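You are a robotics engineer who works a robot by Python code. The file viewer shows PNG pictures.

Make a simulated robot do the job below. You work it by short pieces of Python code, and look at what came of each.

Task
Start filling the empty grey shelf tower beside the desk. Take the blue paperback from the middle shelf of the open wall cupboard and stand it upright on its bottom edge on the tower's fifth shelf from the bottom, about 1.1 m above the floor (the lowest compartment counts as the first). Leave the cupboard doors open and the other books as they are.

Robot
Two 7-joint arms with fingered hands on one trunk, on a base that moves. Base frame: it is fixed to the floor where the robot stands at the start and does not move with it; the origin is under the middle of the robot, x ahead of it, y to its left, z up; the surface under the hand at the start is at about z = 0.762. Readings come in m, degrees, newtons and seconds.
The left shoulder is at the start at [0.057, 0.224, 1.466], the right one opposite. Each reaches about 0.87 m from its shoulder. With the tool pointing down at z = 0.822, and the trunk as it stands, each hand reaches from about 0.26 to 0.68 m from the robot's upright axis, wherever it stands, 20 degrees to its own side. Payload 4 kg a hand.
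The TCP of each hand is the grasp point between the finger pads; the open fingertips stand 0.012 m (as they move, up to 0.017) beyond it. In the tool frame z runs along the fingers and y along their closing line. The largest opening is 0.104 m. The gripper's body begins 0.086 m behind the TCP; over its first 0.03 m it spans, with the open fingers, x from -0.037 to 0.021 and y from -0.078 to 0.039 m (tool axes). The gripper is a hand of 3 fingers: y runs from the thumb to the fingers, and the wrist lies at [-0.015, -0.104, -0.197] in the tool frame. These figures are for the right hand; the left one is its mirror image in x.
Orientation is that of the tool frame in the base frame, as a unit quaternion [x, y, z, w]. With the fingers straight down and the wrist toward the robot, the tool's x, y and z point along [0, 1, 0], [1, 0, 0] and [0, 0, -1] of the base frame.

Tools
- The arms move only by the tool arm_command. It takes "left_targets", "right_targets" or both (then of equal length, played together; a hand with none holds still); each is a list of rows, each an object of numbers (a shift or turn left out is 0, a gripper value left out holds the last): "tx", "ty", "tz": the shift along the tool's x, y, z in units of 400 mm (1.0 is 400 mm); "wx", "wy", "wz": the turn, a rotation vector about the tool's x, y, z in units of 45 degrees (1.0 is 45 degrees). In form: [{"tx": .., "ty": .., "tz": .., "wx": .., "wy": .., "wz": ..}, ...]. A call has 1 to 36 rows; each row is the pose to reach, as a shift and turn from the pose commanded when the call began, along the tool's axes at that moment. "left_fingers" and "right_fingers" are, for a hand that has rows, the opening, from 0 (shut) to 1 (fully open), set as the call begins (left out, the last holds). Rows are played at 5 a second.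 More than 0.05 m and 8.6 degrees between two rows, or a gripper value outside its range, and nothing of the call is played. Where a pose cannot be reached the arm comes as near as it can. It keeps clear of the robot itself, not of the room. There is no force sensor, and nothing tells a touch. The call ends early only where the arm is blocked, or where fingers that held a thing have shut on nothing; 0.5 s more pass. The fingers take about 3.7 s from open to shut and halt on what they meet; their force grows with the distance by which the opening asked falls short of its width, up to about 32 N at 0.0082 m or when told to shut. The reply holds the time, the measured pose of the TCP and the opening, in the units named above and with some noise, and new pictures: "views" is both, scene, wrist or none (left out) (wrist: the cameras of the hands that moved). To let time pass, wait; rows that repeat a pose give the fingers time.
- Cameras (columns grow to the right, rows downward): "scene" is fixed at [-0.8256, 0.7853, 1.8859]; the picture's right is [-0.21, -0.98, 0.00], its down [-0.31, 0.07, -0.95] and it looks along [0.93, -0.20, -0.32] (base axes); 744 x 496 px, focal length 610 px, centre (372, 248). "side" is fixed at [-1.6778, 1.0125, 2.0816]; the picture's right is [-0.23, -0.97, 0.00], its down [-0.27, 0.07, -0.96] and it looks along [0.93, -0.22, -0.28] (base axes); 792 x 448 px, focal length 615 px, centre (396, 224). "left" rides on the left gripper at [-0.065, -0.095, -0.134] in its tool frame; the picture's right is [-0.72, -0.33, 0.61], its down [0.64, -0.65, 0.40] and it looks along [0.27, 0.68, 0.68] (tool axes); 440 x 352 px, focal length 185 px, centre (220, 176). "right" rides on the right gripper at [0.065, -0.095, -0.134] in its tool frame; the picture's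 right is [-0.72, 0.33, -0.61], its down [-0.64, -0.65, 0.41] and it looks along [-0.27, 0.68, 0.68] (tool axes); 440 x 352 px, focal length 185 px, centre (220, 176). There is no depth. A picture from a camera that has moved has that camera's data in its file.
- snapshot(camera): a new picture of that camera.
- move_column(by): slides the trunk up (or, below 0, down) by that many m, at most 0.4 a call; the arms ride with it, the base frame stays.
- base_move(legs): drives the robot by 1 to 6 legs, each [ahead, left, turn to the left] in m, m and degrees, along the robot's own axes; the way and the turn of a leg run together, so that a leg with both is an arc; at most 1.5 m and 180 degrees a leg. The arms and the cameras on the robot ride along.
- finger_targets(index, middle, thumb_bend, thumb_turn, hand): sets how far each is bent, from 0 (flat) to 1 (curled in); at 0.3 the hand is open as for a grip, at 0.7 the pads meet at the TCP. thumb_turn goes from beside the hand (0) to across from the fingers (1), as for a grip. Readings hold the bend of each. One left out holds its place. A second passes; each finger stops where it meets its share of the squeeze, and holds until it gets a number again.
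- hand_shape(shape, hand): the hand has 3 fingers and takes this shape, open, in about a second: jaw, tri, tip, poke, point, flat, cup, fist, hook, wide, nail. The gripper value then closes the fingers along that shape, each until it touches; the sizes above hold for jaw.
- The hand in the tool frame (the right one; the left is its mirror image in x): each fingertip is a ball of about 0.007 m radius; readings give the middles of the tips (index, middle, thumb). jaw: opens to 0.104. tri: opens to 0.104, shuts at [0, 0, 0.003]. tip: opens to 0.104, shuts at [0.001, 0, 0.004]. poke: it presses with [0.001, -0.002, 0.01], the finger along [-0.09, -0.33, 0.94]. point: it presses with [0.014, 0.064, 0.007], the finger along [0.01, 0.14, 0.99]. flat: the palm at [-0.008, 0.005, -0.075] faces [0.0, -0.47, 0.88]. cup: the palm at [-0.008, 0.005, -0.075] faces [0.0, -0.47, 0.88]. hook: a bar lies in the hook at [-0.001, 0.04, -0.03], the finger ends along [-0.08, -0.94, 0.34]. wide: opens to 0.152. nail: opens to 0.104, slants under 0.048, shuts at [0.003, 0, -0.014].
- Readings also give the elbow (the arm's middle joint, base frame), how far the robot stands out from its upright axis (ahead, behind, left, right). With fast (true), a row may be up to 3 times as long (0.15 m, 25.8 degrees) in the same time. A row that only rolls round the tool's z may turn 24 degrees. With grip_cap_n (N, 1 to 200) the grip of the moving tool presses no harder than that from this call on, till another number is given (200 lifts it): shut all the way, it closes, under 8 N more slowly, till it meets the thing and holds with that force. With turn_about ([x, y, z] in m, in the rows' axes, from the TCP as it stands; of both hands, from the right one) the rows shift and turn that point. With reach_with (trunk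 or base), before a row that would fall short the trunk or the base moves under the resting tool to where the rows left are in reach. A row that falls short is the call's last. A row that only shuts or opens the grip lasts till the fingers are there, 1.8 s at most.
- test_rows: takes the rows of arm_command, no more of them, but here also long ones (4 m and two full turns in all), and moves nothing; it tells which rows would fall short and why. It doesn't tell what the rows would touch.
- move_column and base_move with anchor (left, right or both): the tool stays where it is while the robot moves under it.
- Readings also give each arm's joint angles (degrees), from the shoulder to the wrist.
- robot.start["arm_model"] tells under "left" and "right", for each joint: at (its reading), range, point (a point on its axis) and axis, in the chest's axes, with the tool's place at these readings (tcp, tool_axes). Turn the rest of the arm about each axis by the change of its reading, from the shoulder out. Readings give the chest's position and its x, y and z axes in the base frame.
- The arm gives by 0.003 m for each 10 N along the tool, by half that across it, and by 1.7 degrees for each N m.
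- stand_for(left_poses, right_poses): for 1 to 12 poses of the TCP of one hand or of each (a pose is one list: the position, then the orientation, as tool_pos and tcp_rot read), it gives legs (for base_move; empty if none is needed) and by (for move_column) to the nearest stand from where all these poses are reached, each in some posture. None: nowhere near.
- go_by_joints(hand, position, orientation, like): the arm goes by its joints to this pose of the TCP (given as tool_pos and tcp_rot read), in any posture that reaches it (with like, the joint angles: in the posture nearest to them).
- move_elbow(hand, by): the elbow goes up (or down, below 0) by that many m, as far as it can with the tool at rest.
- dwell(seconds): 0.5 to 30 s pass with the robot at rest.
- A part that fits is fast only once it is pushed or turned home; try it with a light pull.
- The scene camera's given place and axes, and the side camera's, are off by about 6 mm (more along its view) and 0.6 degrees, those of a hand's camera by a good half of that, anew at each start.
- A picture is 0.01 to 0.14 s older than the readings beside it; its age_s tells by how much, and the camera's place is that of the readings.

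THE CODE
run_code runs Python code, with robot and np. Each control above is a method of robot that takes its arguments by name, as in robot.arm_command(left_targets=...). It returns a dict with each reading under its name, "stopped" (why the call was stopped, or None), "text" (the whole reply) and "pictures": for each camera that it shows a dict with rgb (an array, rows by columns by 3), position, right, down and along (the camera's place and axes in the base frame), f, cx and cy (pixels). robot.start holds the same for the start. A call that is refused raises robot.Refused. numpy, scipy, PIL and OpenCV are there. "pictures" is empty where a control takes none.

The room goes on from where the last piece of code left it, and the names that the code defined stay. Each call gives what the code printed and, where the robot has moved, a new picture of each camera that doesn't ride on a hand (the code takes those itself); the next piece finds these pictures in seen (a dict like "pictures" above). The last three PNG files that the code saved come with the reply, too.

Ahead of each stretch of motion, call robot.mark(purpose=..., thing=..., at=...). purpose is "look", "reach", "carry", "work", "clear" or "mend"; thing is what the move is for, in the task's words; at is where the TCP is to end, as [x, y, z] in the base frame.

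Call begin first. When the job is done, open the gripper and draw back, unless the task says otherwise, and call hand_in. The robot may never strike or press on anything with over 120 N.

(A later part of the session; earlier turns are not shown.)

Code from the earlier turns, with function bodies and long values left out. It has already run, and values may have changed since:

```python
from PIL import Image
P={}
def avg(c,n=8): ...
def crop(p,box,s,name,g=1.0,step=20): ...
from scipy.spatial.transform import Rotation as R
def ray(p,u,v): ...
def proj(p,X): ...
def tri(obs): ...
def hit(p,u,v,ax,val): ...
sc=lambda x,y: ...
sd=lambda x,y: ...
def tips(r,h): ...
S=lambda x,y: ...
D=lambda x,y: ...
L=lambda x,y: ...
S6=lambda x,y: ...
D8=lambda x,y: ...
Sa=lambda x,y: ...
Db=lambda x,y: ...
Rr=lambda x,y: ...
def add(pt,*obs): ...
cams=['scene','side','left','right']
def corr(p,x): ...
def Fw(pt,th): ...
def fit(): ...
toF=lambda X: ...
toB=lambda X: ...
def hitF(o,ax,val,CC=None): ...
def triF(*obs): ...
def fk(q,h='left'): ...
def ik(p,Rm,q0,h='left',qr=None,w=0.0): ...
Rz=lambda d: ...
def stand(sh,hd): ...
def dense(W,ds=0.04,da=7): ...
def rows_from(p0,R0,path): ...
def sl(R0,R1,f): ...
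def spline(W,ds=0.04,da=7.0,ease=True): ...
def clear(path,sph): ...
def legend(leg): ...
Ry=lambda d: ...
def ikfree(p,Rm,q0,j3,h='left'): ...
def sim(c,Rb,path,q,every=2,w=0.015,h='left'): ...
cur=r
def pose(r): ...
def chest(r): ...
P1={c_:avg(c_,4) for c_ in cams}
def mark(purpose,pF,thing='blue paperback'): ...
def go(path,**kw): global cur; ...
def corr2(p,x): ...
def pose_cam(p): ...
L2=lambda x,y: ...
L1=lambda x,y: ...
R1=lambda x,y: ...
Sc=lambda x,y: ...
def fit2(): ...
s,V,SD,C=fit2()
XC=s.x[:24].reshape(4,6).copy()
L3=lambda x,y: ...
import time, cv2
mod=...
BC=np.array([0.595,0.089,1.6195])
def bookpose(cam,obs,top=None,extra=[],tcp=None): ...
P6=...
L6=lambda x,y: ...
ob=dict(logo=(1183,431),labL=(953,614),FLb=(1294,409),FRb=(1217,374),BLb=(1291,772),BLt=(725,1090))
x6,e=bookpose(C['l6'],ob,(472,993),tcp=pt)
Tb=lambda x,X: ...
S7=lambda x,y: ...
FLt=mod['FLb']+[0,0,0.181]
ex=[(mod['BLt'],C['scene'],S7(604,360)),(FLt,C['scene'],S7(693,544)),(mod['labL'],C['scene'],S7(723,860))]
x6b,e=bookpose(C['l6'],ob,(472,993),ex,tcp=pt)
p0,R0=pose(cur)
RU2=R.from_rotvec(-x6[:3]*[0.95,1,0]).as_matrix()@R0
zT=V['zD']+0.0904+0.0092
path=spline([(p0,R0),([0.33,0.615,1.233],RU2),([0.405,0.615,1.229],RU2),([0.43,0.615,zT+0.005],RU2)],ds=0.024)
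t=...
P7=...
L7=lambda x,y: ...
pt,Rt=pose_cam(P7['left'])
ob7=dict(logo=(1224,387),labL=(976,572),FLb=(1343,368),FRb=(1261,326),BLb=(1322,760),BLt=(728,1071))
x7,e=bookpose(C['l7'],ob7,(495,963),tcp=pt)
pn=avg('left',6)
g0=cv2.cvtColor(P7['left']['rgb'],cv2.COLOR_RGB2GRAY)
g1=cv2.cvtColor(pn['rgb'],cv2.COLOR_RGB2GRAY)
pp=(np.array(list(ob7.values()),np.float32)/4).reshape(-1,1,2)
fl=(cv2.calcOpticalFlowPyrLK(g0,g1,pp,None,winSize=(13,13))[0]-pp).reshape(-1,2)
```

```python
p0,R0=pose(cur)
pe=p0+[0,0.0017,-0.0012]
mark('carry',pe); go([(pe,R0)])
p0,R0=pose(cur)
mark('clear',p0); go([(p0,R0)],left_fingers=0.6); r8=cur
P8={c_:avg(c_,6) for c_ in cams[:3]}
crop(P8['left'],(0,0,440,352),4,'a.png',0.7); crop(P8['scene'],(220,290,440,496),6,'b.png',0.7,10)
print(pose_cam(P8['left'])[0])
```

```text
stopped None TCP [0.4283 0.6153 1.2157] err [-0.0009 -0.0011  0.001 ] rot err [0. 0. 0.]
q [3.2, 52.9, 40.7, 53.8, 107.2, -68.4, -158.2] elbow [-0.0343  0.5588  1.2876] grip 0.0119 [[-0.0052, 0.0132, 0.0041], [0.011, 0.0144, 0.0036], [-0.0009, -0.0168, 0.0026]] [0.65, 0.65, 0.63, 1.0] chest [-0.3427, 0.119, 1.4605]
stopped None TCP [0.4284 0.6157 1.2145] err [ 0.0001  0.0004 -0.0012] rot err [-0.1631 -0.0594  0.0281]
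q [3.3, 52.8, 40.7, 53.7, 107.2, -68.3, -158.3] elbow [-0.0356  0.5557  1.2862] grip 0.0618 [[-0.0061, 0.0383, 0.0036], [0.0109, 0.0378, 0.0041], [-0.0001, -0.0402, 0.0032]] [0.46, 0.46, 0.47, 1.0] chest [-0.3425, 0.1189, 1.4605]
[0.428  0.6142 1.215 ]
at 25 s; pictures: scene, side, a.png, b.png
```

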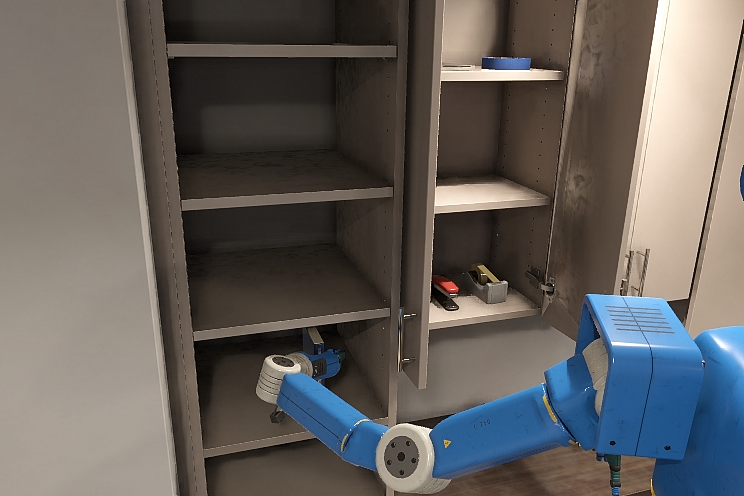

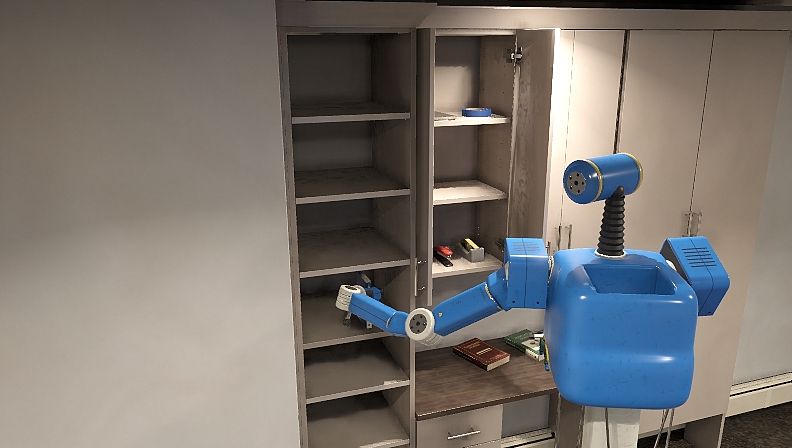

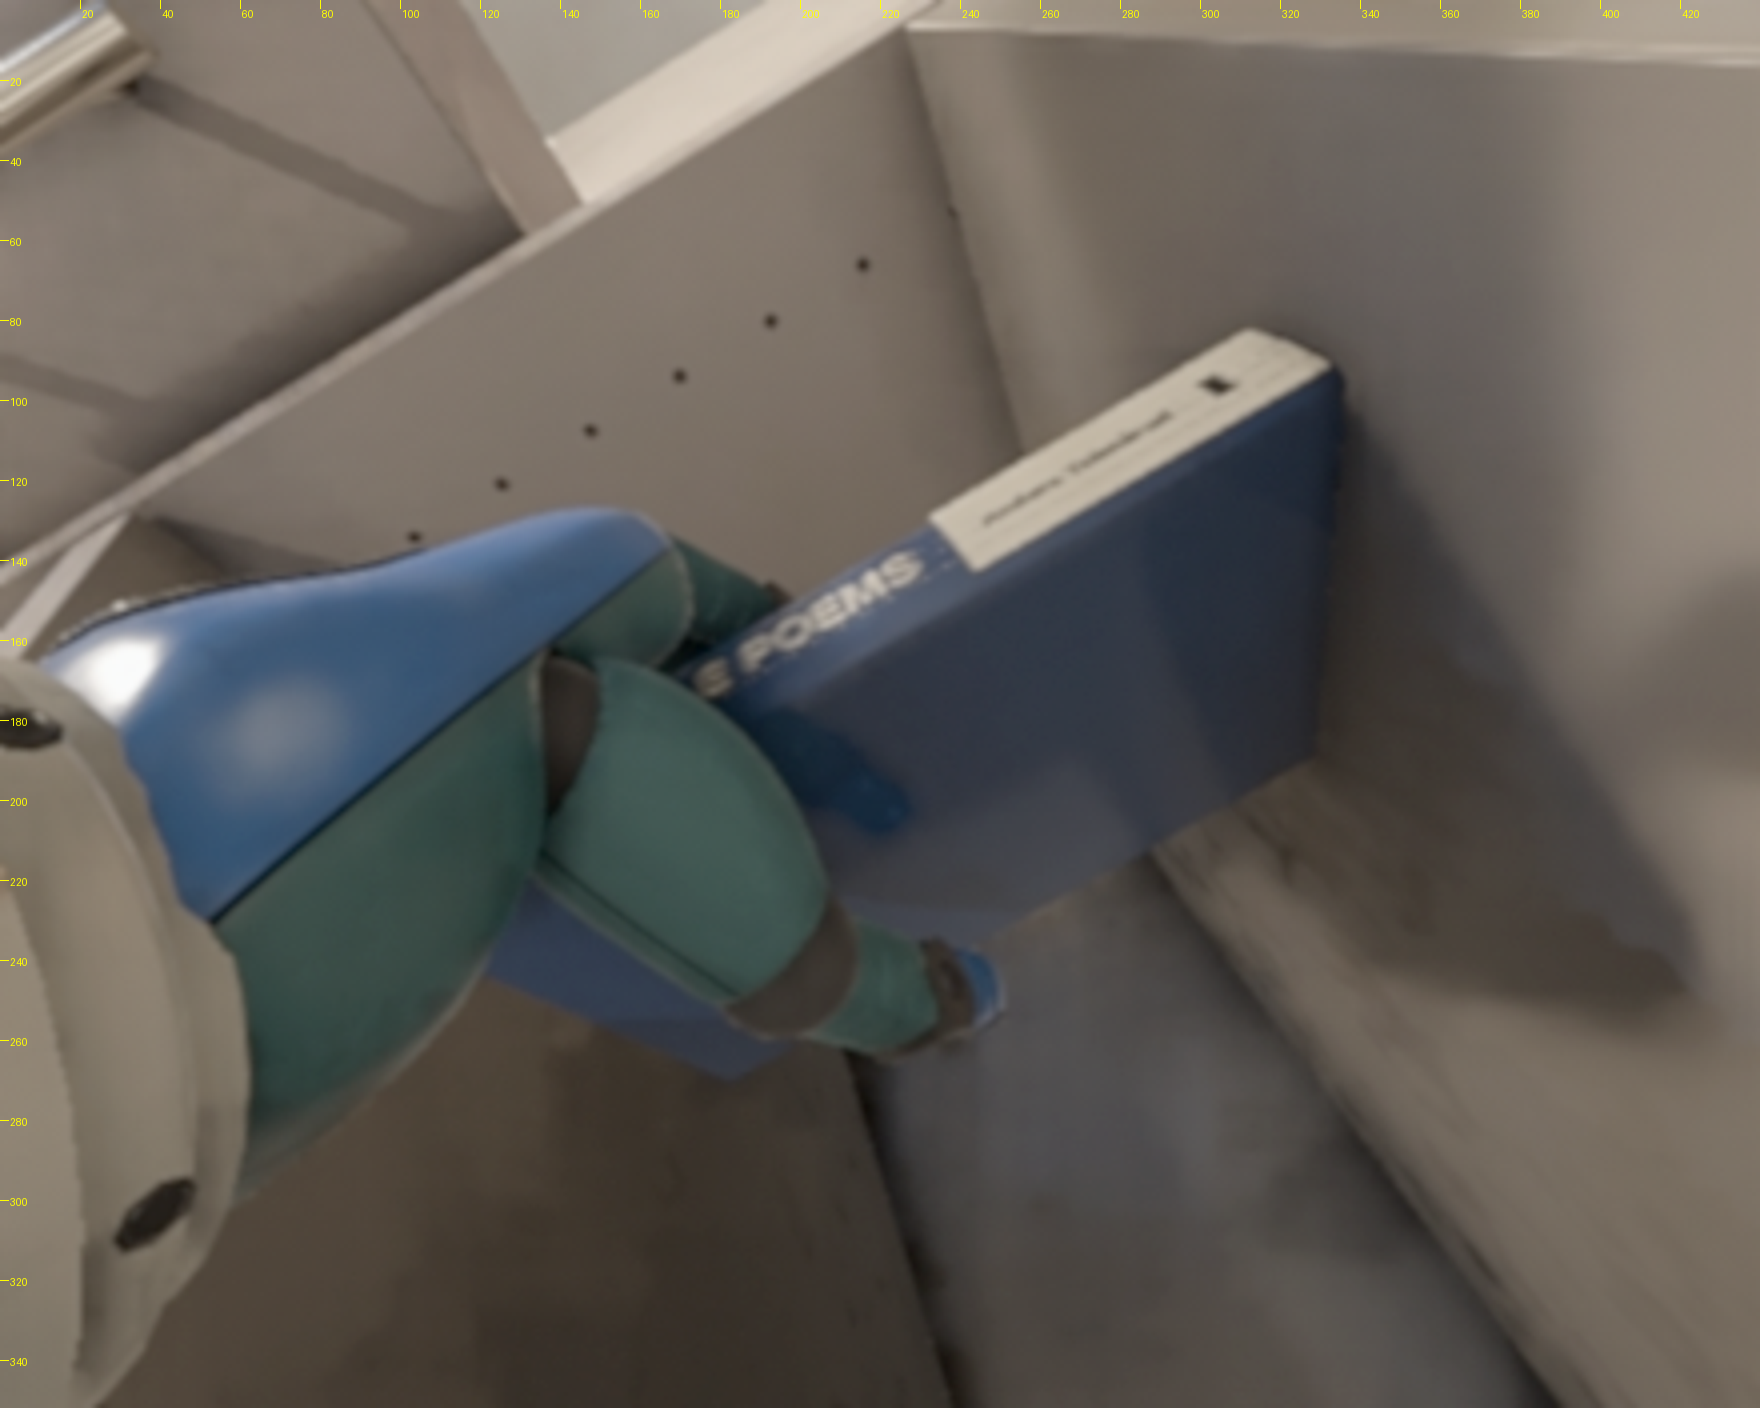

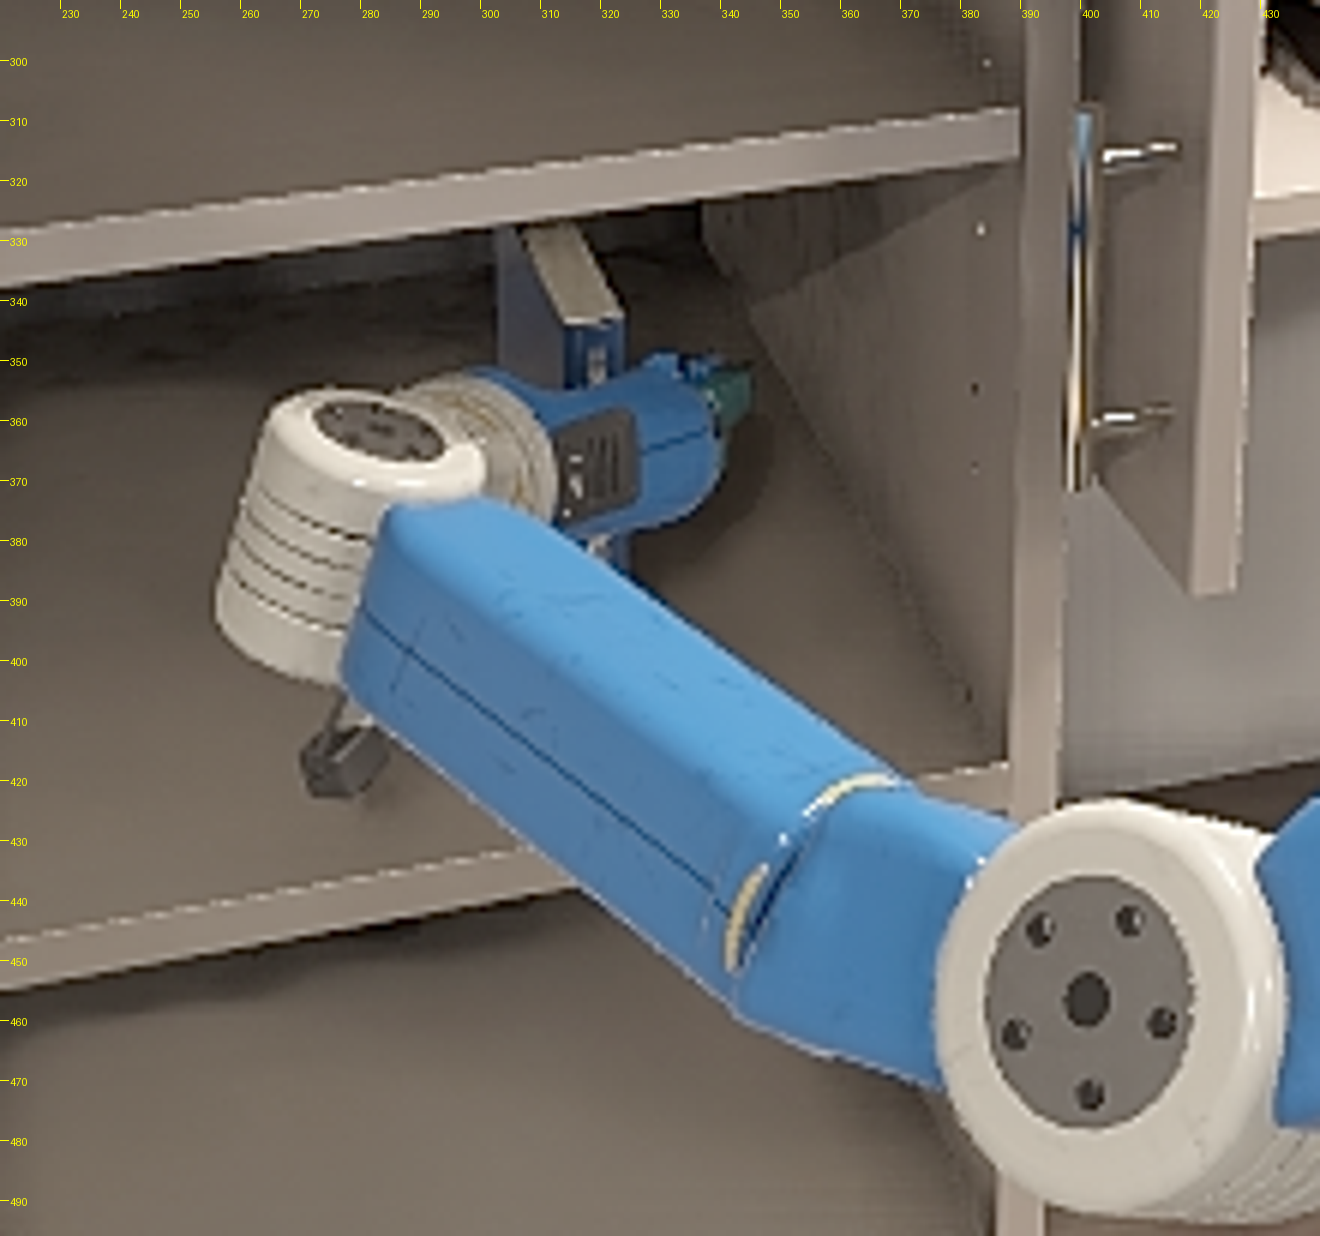

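```python
p0,R0=pose(cur)
path=spline([(p0,R0),(p0+[-0.11,-0.001,0],R0),(p0+[-0.24,-0.001,-0.015],R0)],ds=0.03)
t=robot.test_rows(left_targets=rows_from(p0,R0,path))['text']; print(t)
if 'every row' in t:
    mark('clear',path[-1][0]); go(path,left_fingers=1.0)
    P9={c_:avg(c_,6) for c_ in cams[:3]}
    crop(P9['left'],(0,0,440,352),4,'a.png',0.7); crop(P9['scene'],(220,290,440,496),6,'b.png',0.7,10)
    d=np.abs(P9['scene']['rgb'].astype(int)-P1['scene']['rgb']).clip(0,63)*4
    d0=np.abs(P9['scene']['rgb'].astype(int)-P['scene']['rgb']).clip(0,63)*4
    Image.fromarray(np.hstack([d0,d]).astype(np.uint8)).save('c.png')
```

```text
every row is in reach
left fingertips at the last pose, as now bent (base frame): [[0.134, 0.593, 1.193], [0.139, 0.593, 1.209], [0.127, 0.67, 1.2]]
stopped None TCP [0.1884 0.6152 1.2011] err [-0.      0.0005  0.0016] rot err [0. 0. 0.]
q [-34.1, 29.6, 57.5, 96.1, 116.2, -70.6, -153.9] elbow [-0.266   0.5497  1.242 ] grip 0.0973 [[-0.0063, 0.0569, 0.003], [0.0109, 0.0594, 0.0043], [-0.0003, -0.0602, 0.001]] [0.31, 0.3, 0.34, 0.97] chest [-0.3449, 0.1187, 1.4603]
at 29 s; pictures: scene, side, a.png, b.png, c.png
```

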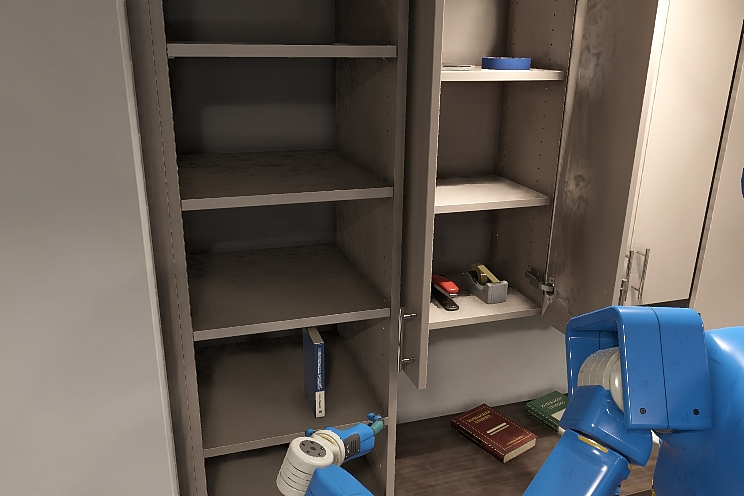

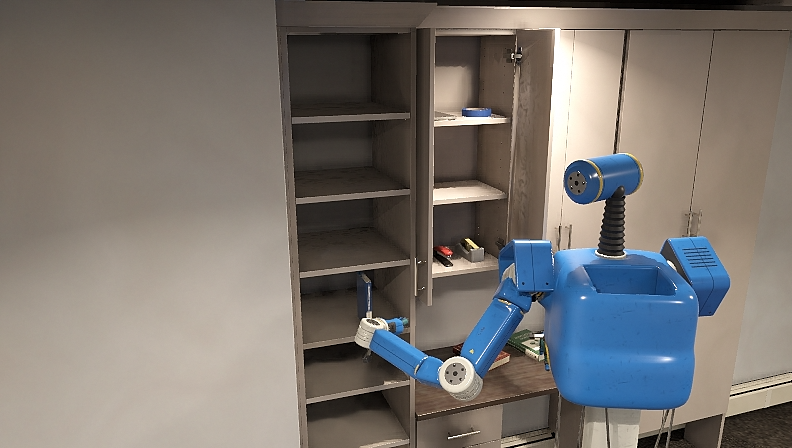

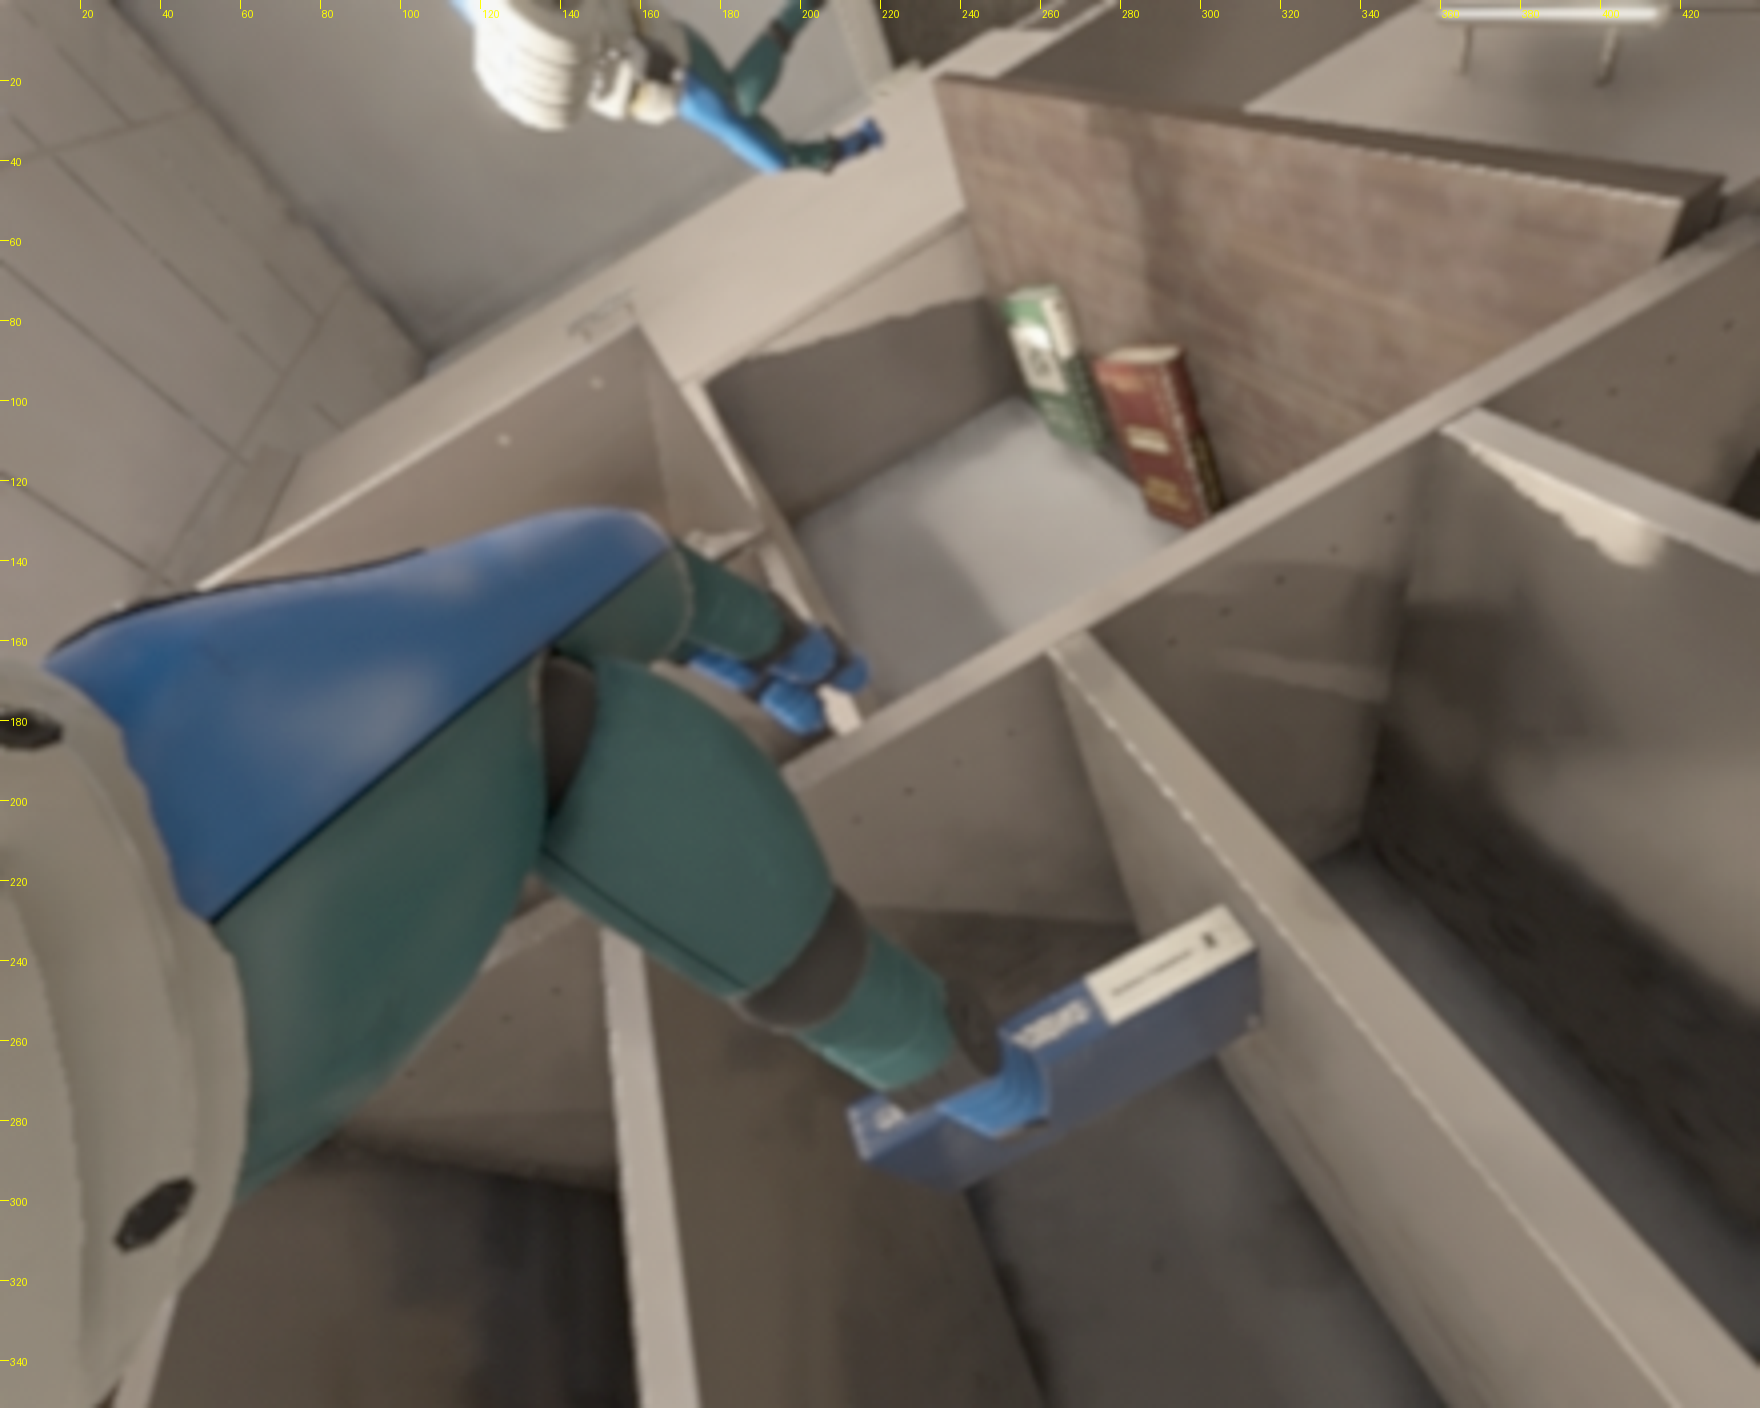

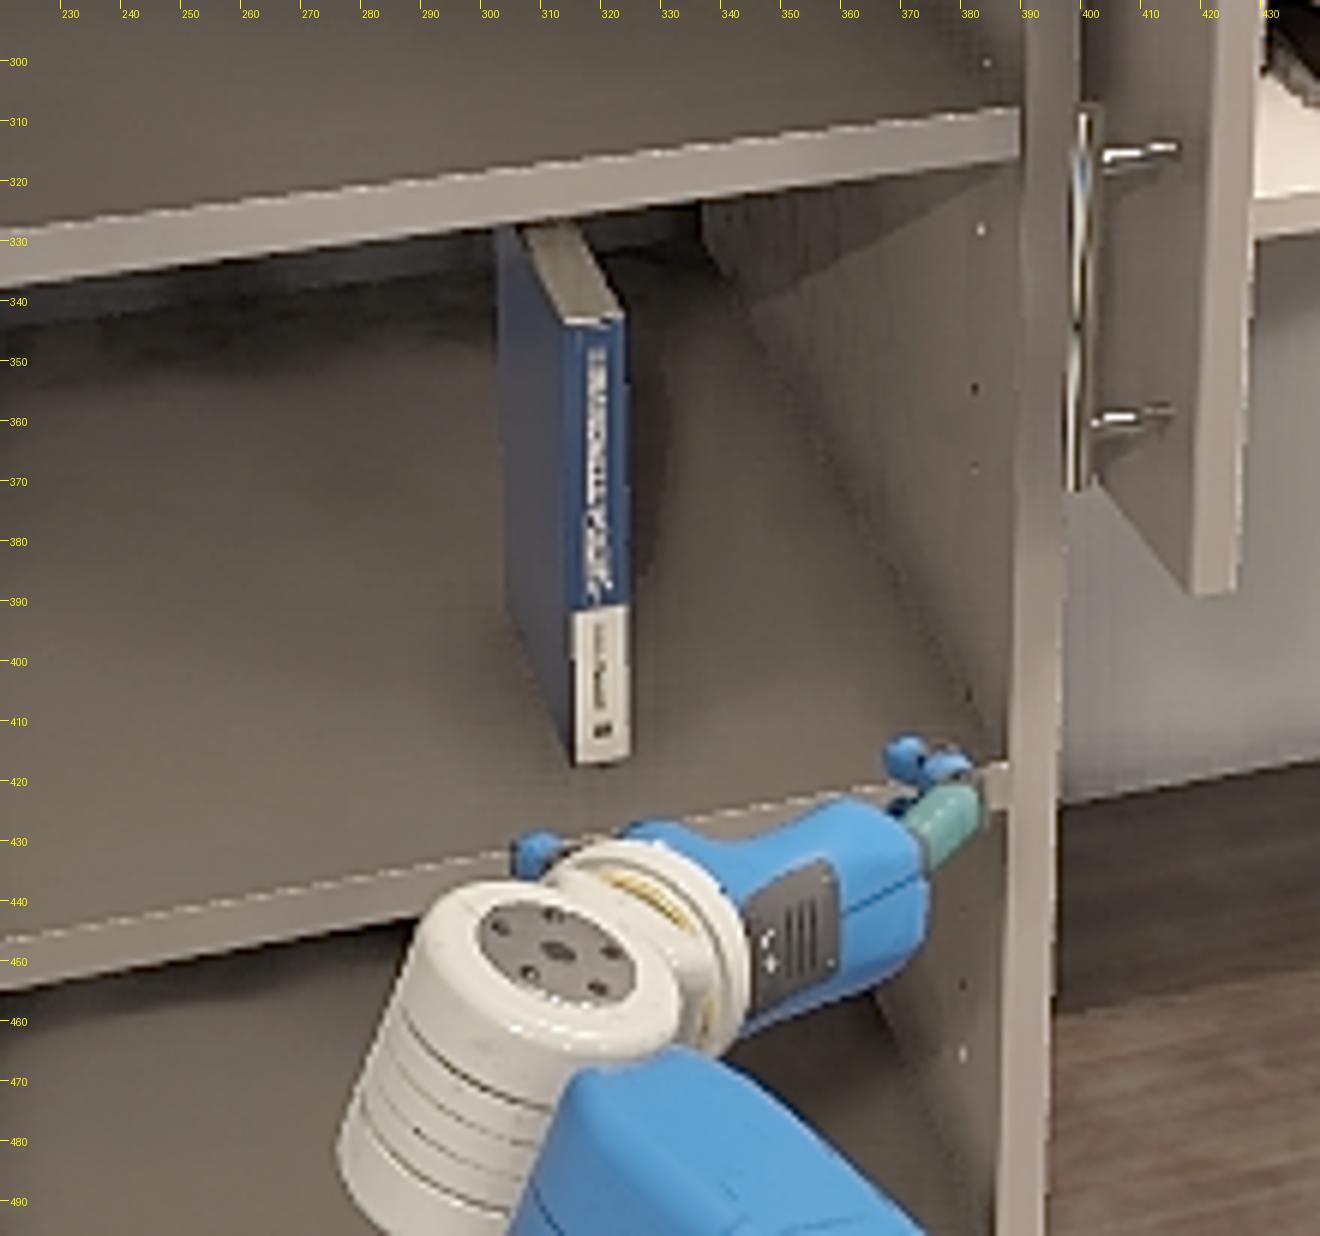

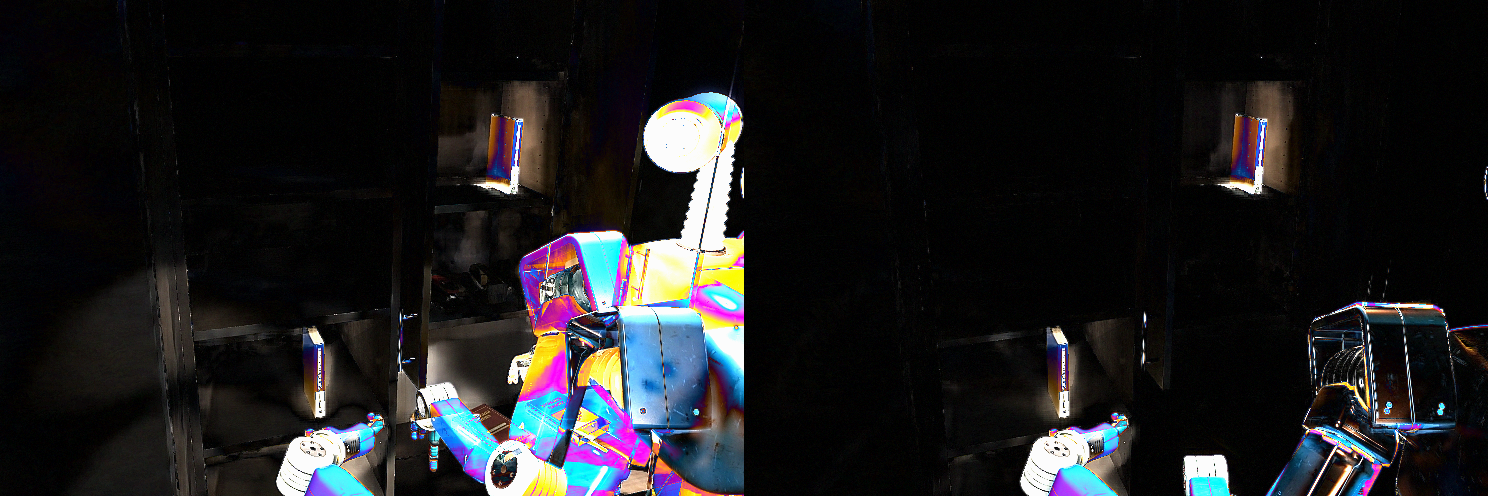

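Request:
hand_in()

```text
Handed in.
```

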